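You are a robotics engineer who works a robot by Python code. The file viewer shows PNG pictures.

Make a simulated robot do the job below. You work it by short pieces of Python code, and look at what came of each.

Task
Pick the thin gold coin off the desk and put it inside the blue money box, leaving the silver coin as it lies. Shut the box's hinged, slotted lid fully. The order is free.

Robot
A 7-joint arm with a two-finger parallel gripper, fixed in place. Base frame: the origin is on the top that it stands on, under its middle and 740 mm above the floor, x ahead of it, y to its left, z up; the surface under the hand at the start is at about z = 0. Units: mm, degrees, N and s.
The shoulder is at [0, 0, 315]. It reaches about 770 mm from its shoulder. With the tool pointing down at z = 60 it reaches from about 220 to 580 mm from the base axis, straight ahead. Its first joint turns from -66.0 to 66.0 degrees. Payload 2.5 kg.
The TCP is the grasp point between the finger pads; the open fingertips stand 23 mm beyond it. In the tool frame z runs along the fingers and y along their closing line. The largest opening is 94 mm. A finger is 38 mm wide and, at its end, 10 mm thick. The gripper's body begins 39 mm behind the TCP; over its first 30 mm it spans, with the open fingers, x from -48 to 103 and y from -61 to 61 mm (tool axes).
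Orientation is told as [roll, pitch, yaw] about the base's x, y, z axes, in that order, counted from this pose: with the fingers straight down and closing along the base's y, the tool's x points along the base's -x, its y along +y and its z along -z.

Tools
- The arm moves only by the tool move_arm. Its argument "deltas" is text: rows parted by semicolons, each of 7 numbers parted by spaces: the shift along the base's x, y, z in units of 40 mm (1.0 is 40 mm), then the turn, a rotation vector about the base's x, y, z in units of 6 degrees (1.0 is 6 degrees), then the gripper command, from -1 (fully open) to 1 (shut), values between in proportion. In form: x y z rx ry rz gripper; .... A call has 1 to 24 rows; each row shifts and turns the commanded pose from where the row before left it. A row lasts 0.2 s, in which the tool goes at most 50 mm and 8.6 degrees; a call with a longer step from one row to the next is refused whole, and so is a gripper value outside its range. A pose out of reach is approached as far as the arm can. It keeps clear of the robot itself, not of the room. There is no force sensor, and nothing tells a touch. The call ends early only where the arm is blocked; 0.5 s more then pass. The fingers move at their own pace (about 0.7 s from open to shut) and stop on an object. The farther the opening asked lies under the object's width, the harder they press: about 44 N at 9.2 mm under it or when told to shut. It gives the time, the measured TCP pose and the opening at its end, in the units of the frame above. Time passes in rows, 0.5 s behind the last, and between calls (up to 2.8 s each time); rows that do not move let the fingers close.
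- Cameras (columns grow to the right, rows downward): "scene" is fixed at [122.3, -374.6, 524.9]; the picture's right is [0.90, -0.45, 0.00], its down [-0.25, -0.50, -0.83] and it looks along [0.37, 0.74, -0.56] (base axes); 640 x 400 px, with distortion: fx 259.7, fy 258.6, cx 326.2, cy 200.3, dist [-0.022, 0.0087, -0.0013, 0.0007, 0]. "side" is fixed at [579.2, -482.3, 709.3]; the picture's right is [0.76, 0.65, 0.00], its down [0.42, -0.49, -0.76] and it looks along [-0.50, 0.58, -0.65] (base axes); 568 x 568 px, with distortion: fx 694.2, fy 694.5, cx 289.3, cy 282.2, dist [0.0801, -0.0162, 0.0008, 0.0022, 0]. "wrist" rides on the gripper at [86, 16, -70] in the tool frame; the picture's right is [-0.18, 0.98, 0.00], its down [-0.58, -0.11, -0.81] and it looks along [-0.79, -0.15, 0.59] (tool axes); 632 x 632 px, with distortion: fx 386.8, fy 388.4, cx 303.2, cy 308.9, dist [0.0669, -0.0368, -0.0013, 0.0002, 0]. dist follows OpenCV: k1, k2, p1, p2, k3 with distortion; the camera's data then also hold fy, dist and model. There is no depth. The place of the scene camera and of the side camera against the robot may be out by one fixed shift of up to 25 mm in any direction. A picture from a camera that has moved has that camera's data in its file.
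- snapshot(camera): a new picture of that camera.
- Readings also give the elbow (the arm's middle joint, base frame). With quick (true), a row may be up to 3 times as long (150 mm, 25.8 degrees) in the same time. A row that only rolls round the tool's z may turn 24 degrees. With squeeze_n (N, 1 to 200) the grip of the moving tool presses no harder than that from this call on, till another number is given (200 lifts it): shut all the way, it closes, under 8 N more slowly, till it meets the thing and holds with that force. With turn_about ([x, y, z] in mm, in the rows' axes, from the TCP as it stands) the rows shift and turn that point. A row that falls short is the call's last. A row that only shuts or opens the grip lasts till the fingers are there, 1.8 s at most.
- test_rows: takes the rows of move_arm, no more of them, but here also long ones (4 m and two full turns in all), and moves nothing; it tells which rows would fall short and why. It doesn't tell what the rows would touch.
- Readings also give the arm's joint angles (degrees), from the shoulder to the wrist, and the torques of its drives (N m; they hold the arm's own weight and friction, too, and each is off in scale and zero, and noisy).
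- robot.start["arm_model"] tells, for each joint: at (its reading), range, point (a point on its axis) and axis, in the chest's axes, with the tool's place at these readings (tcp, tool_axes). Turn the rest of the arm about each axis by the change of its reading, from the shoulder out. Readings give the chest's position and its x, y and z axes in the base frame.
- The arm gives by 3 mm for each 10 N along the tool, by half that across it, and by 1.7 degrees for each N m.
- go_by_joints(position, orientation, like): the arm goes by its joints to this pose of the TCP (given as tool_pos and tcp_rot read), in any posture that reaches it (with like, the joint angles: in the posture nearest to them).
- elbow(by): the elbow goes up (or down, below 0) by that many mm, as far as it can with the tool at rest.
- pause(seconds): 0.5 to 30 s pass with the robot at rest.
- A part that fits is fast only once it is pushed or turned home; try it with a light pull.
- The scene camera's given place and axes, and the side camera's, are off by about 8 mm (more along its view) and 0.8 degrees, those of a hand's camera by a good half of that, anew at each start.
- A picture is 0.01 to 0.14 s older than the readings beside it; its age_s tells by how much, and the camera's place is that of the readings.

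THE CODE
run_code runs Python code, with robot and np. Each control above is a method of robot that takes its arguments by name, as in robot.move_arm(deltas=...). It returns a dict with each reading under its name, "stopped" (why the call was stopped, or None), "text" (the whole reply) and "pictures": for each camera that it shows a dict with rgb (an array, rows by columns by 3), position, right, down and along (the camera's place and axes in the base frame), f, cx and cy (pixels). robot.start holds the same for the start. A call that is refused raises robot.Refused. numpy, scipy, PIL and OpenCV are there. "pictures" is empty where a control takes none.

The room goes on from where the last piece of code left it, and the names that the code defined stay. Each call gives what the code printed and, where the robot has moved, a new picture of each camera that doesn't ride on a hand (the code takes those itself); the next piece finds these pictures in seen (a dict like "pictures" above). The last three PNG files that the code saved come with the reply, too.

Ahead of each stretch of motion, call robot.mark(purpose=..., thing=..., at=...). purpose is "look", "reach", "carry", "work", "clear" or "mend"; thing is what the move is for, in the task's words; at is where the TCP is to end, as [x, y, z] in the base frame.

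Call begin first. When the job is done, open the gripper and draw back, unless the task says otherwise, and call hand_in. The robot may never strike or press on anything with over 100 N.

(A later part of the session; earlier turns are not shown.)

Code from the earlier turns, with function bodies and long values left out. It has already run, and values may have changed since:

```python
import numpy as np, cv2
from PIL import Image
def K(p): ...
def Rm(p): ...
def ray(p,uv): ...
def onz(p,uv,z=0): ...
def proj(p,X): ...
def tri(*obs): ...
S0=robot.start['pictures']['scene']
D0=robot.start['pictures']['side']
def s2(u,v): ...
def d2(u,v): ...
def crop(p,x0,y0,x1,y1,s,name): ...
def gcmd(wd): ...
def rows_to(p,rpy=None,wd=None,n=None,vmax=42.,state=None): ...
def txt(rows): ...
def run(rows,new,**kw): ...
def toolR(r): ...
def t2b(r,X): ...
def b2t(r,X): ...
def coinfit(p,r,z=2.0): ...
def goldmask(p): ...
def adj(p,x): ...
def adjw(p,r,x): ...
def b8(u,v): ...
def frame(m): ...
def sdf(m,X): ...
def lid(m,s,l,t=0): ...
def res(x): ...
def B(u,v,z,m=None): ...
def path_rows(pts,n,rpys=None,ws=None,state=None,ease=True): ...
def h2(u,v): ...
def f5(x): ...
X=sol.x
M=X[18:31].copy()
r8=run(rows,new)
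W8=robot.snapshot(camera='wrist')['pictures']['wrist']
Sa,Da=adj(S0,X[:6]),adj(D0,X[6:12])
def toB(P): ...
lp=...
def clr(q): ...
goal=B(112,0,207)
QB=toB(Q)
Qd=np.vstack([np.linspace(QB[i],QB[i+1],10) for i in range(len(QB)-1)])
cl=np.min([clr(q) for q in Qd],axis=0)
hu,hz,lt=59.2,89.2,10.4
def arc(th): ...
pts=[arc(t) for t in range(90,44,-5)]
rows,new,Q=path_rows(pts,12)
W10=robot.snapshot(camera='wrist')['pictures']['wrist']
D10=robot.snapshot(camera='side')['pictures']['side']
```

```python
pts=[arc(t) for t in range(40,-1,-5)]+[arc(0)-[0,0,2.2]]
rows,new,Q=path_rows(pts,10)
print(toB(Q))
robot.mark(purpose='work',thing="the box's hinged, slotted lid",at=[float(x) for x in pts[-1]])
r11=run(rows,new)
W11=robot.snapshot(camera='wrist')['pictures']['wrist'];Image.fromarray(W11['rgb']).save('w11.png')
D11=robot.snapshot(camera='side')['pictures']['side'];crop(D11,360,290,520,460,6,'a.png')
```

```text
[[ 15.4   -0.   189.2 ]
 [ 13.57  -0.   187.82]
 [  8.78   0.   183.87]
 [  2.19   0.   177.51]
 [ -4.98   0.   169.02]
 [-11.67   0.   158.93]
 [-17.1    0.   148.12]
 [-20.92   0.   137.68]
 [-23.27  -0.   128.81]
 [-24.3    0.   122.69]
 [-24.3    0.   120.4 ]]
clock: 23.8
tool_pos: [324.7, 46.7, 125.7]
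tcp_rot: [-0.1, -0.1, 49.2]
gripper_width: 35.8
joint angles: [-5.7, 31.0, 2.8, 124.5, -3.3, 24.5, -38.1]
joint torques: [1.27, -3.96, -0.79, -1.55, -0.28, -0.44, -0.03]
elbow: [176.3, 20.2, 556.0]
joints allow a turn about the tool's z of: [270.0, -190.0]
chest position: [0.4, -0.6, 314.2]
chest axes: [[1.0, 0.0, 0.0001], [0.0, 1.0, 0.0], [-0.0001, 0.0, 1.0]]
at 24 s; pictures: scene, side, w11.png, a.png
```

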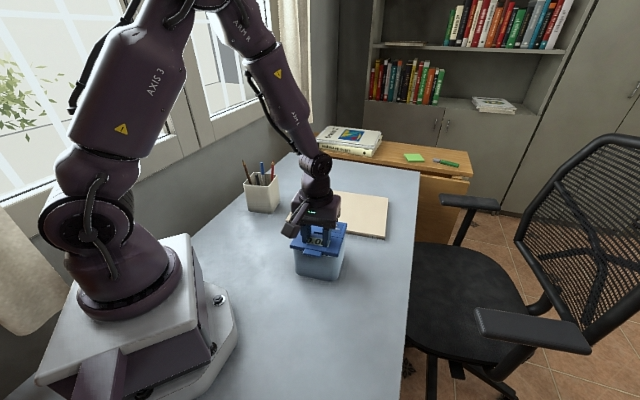

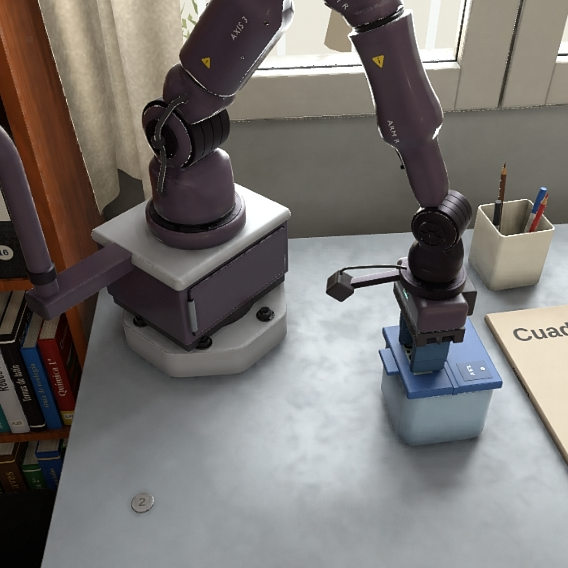

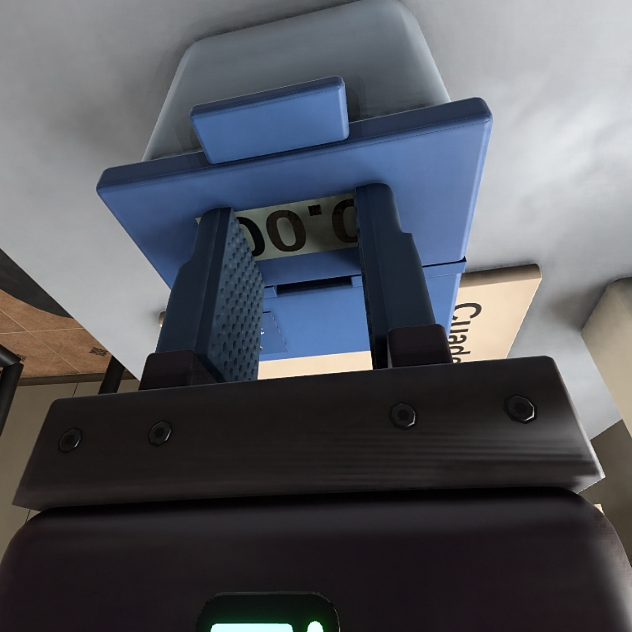

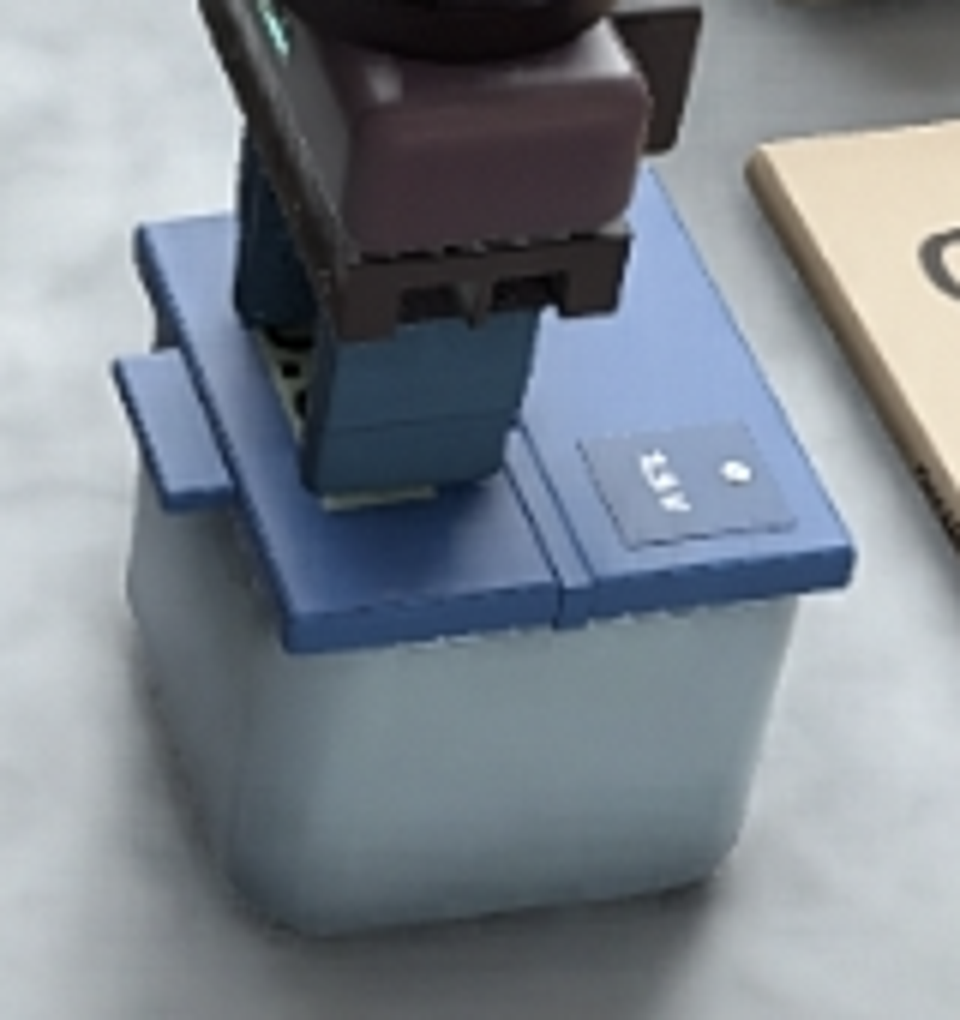

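```python
def d6(u,v): return (360+(u+.5)/6-.5,290+(v+.5)/6-.5)
def onv(p,uv,v0):
    c,u,v=frame(M);o,d=ray(p,uv);return toB(o+d*(v0-(o-c)@v)/(d@v))[0]
la=M[7]
for n,q,v0 in [('front top R',(288,615),-la),('back top R',(855,548),-la),('front bot R',(285,654),-la),('back bot R',(851,586),-la),('front top L',(138,224),la)]:
    print(n,onv(Da,d6(*q),v0))
for n,q in [('open top in',d2(729,337)),('open top out',d2(768,333)),('open bot in',d2(618,624)),('open bot out',d2(652,621))]: print(n,onv(Da,q,-la))
def d4(u,v): return (380+(u+.5)/4-.5,180+(v+.5)/4-.5)
for n,q in [('mid top in',d4(256,666)),('mid top out',d4(277,646)),('mid bot in',d4(492,825)),('mid bot out',d4(516,803))]: print(n,onv(Da,q,-la))
crop(D11,395,365,515,415,10,'a.png')
S11=robot.snapshot(camera='scene')['pictures']['scene'];crop(S11,280,210,360,290,12,'b.png')
```

```text
front top R [-55.63 -55.65 102.73]
back top R [ 54.65 -55.65 102.21]
front bot R [-55.12 -55.65  91.58]
back bot R [ 55.92 -55.65  91.25]
front top L [-54.64  55.65  98.79]
open top in [ 67.49 -55.65 203.79]
open top out [ 78.06 -55.65 203.65]
open bot in [ 58.69 -55.65  93.54]
open bot out [ 68.86 -55.65  93.07]
mid top in [-22.84 -55.65 170.48]
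mid top out [-18.   -55.65 177.21]
mid bot in [ 56.94 -55.65  93.42]
mid bot out [ 62.42 -55.65 101.79]
at 24 s; pictures: a.png, b.png
```

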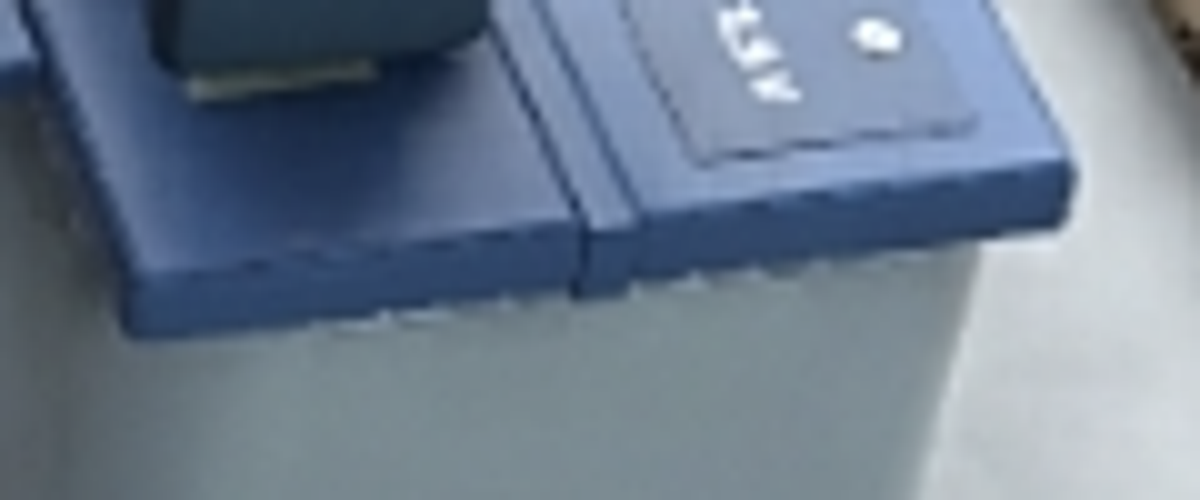

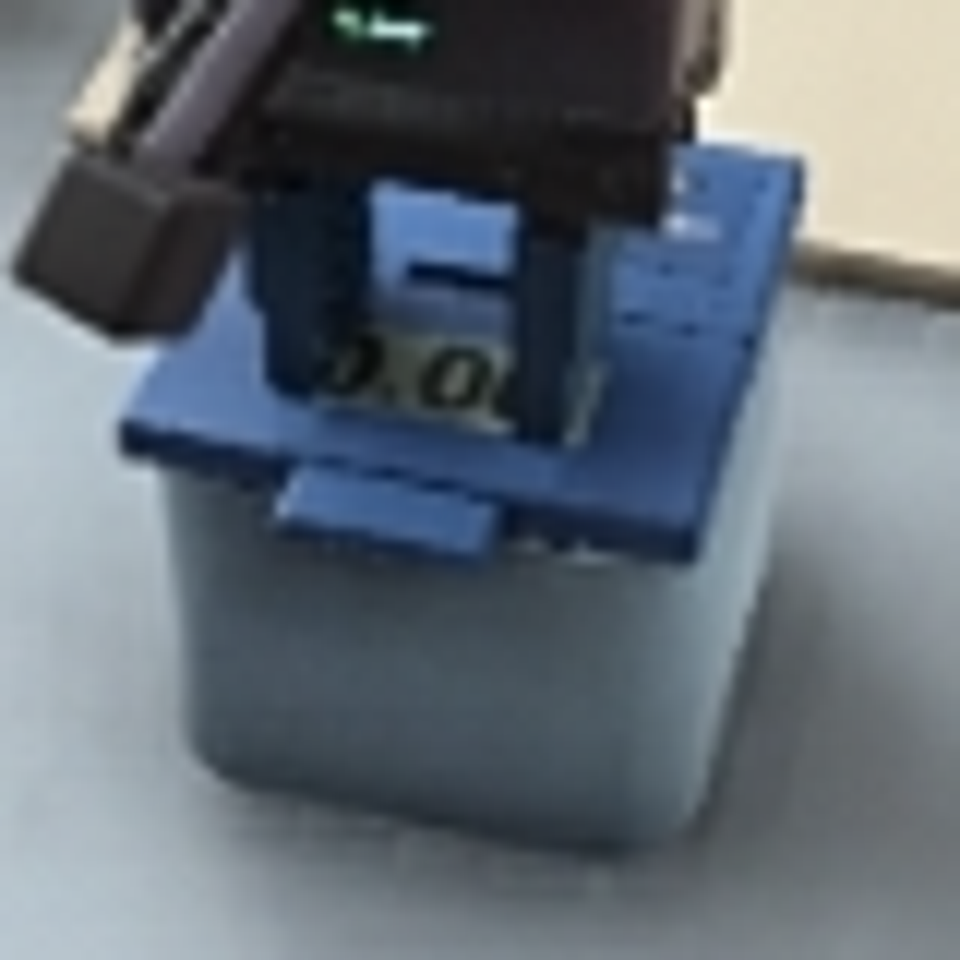

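```python
goal=B(-45,0,250)
rows,new,Q=path_rows([B(-24.5,0,150),goal],8,ws=[36,94])
robot.mark(purpose='clear',thing='blue money box',at=[float(x) for x in goal])
r12=run(rows,new)
W12=robot.snapshot(camera='wrist')['pictures']['wrist'];Image.fromarray(W12['rgb']).save('w12.png')
D12=robot.snapshot(camera='side')['pictures']['side'];crop(D12,360,290,520,460,6,'a.png')
a=np.hstack([D11['rgb'][375:410,395:515],D12['rgb'][375:410,395:515]]);b=np.hstack([D0['rgb'][485:520,90:210],D12['rgb'][485:520,90:210]]);c=np.hstack([D0['rgb'][420:455,380:500],D12['rgb'][420:455,380:500]])
Image.fromarray(np.vstack([a,b,c])).resize((1440,630),Image.BICUBIC).save('b.png')
```

```text
clock: 25.9
tool_pos: [309.9, 32.3, 251.7]
tcp_rot: [0.3, -0.2, 49.3]
gripper_width: 94.0
joint angles: [-1.8, 8.9, 4.1, 124.2, -0.5, 46.9, -43.0]
joint torques: [0.37, -6.77, 0.27, -4.61, -0.04, -0.04, -0.02]
elbow: [72.8, 3.8, 606.7]
joints allow a turn about the tool's z of: [220.0, -130.0]
chest position: [0.4, -0.6, 314.2]
chest axes: [[1.0, 0.0, 0.0], [0.0, 1.0, 0.0], [0.0, 0.0, 1.0]]
at 26 s; pictures: scene, side, w12.png, a.png, b.png
```

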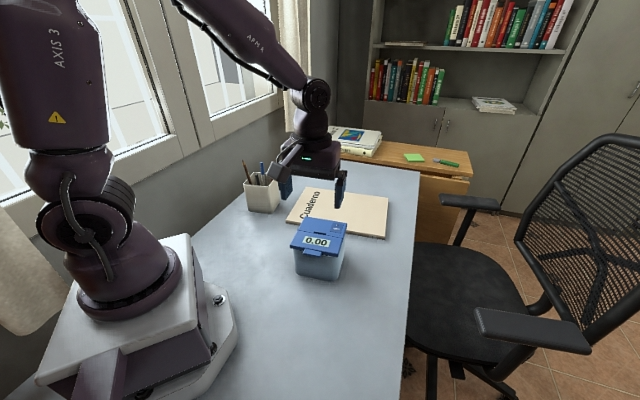

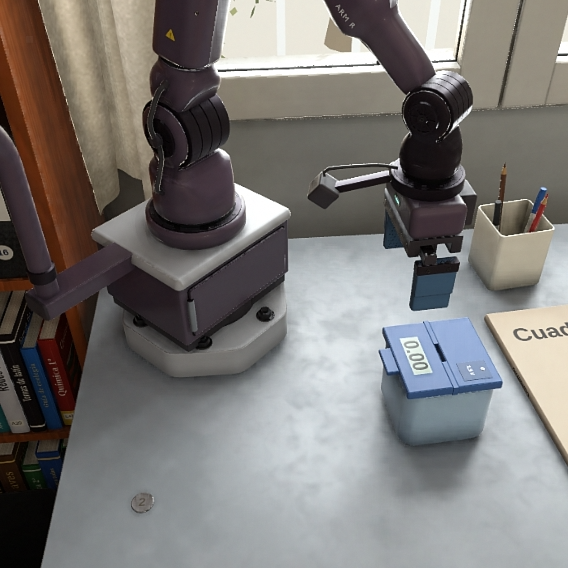

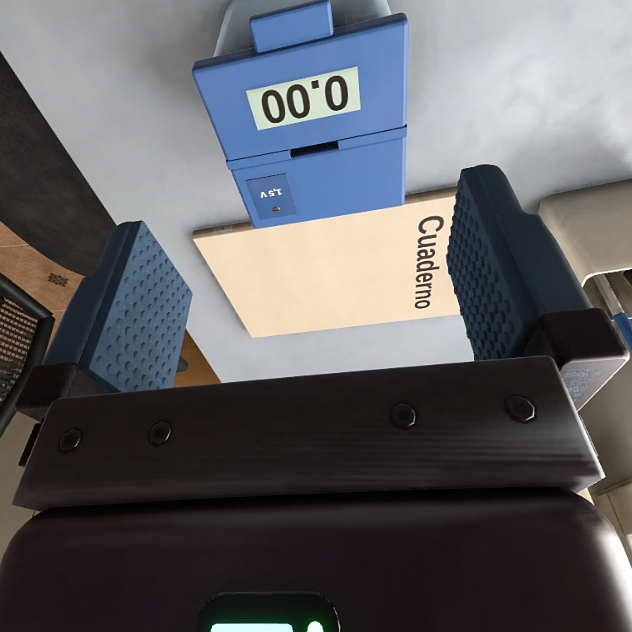

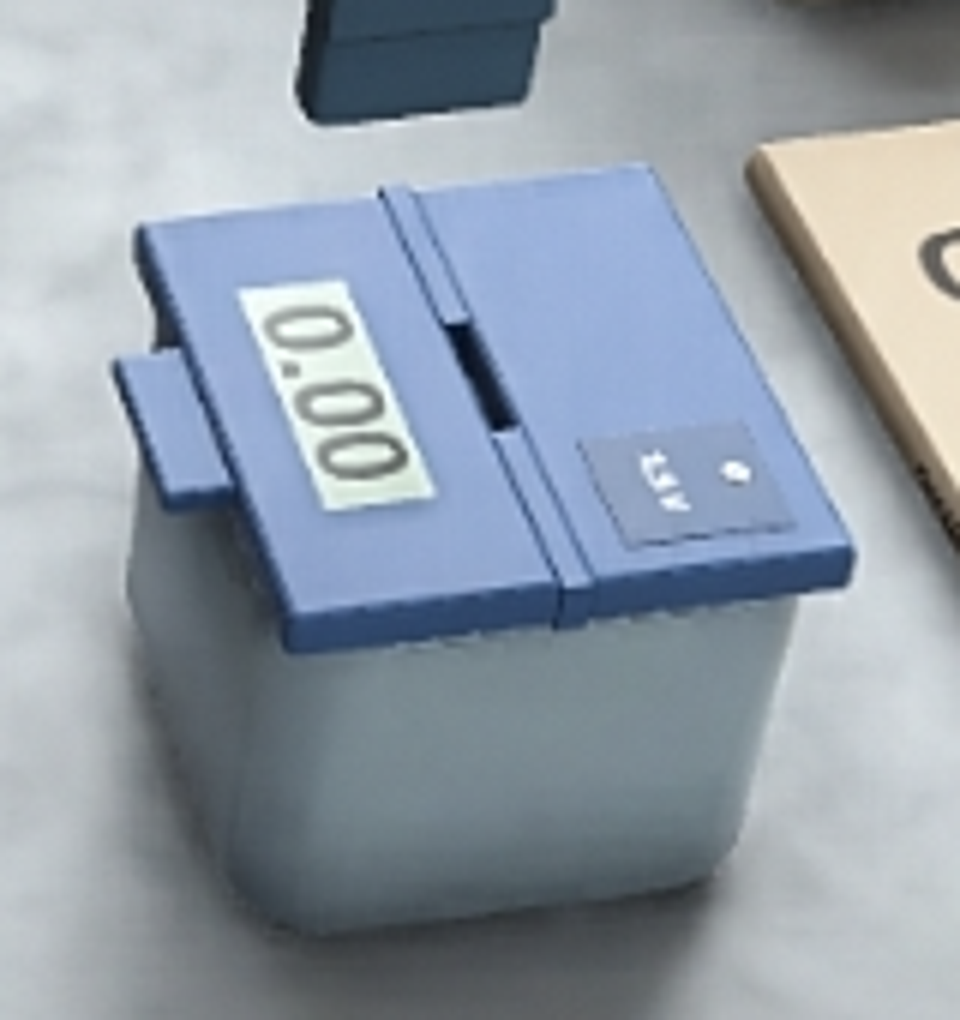

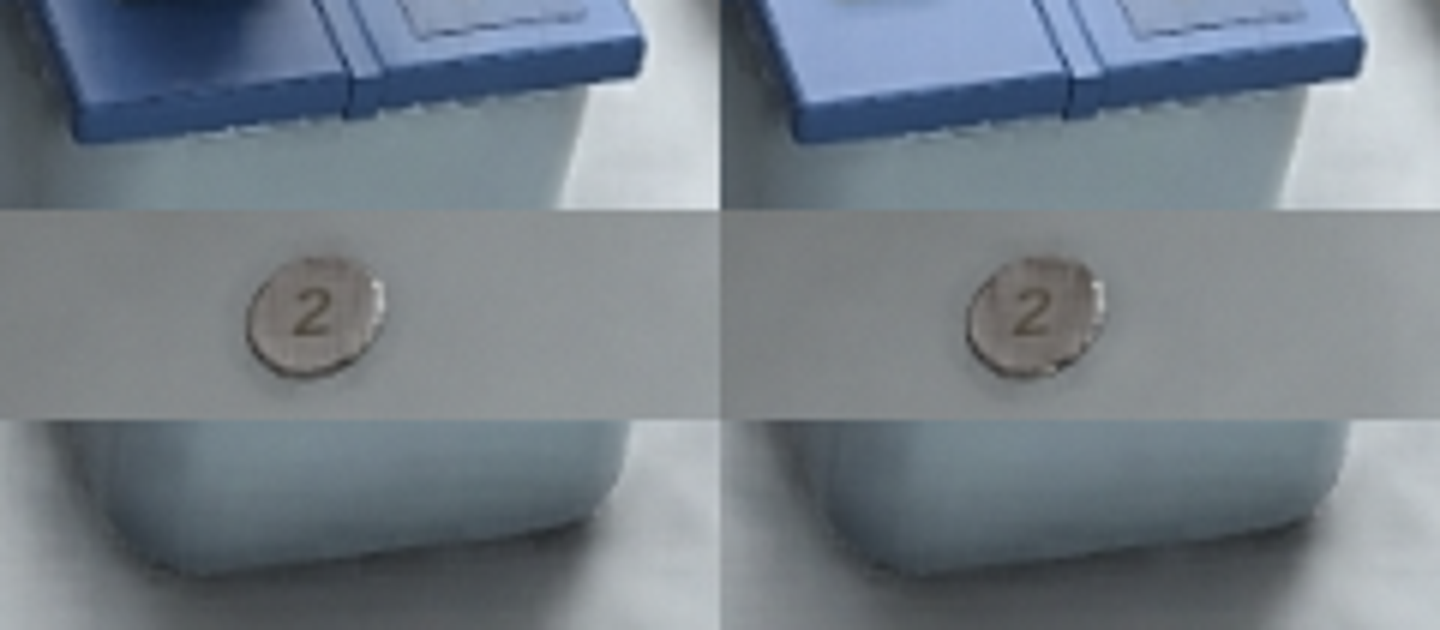

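Request:
hand_in()

```text
Handed in.
```

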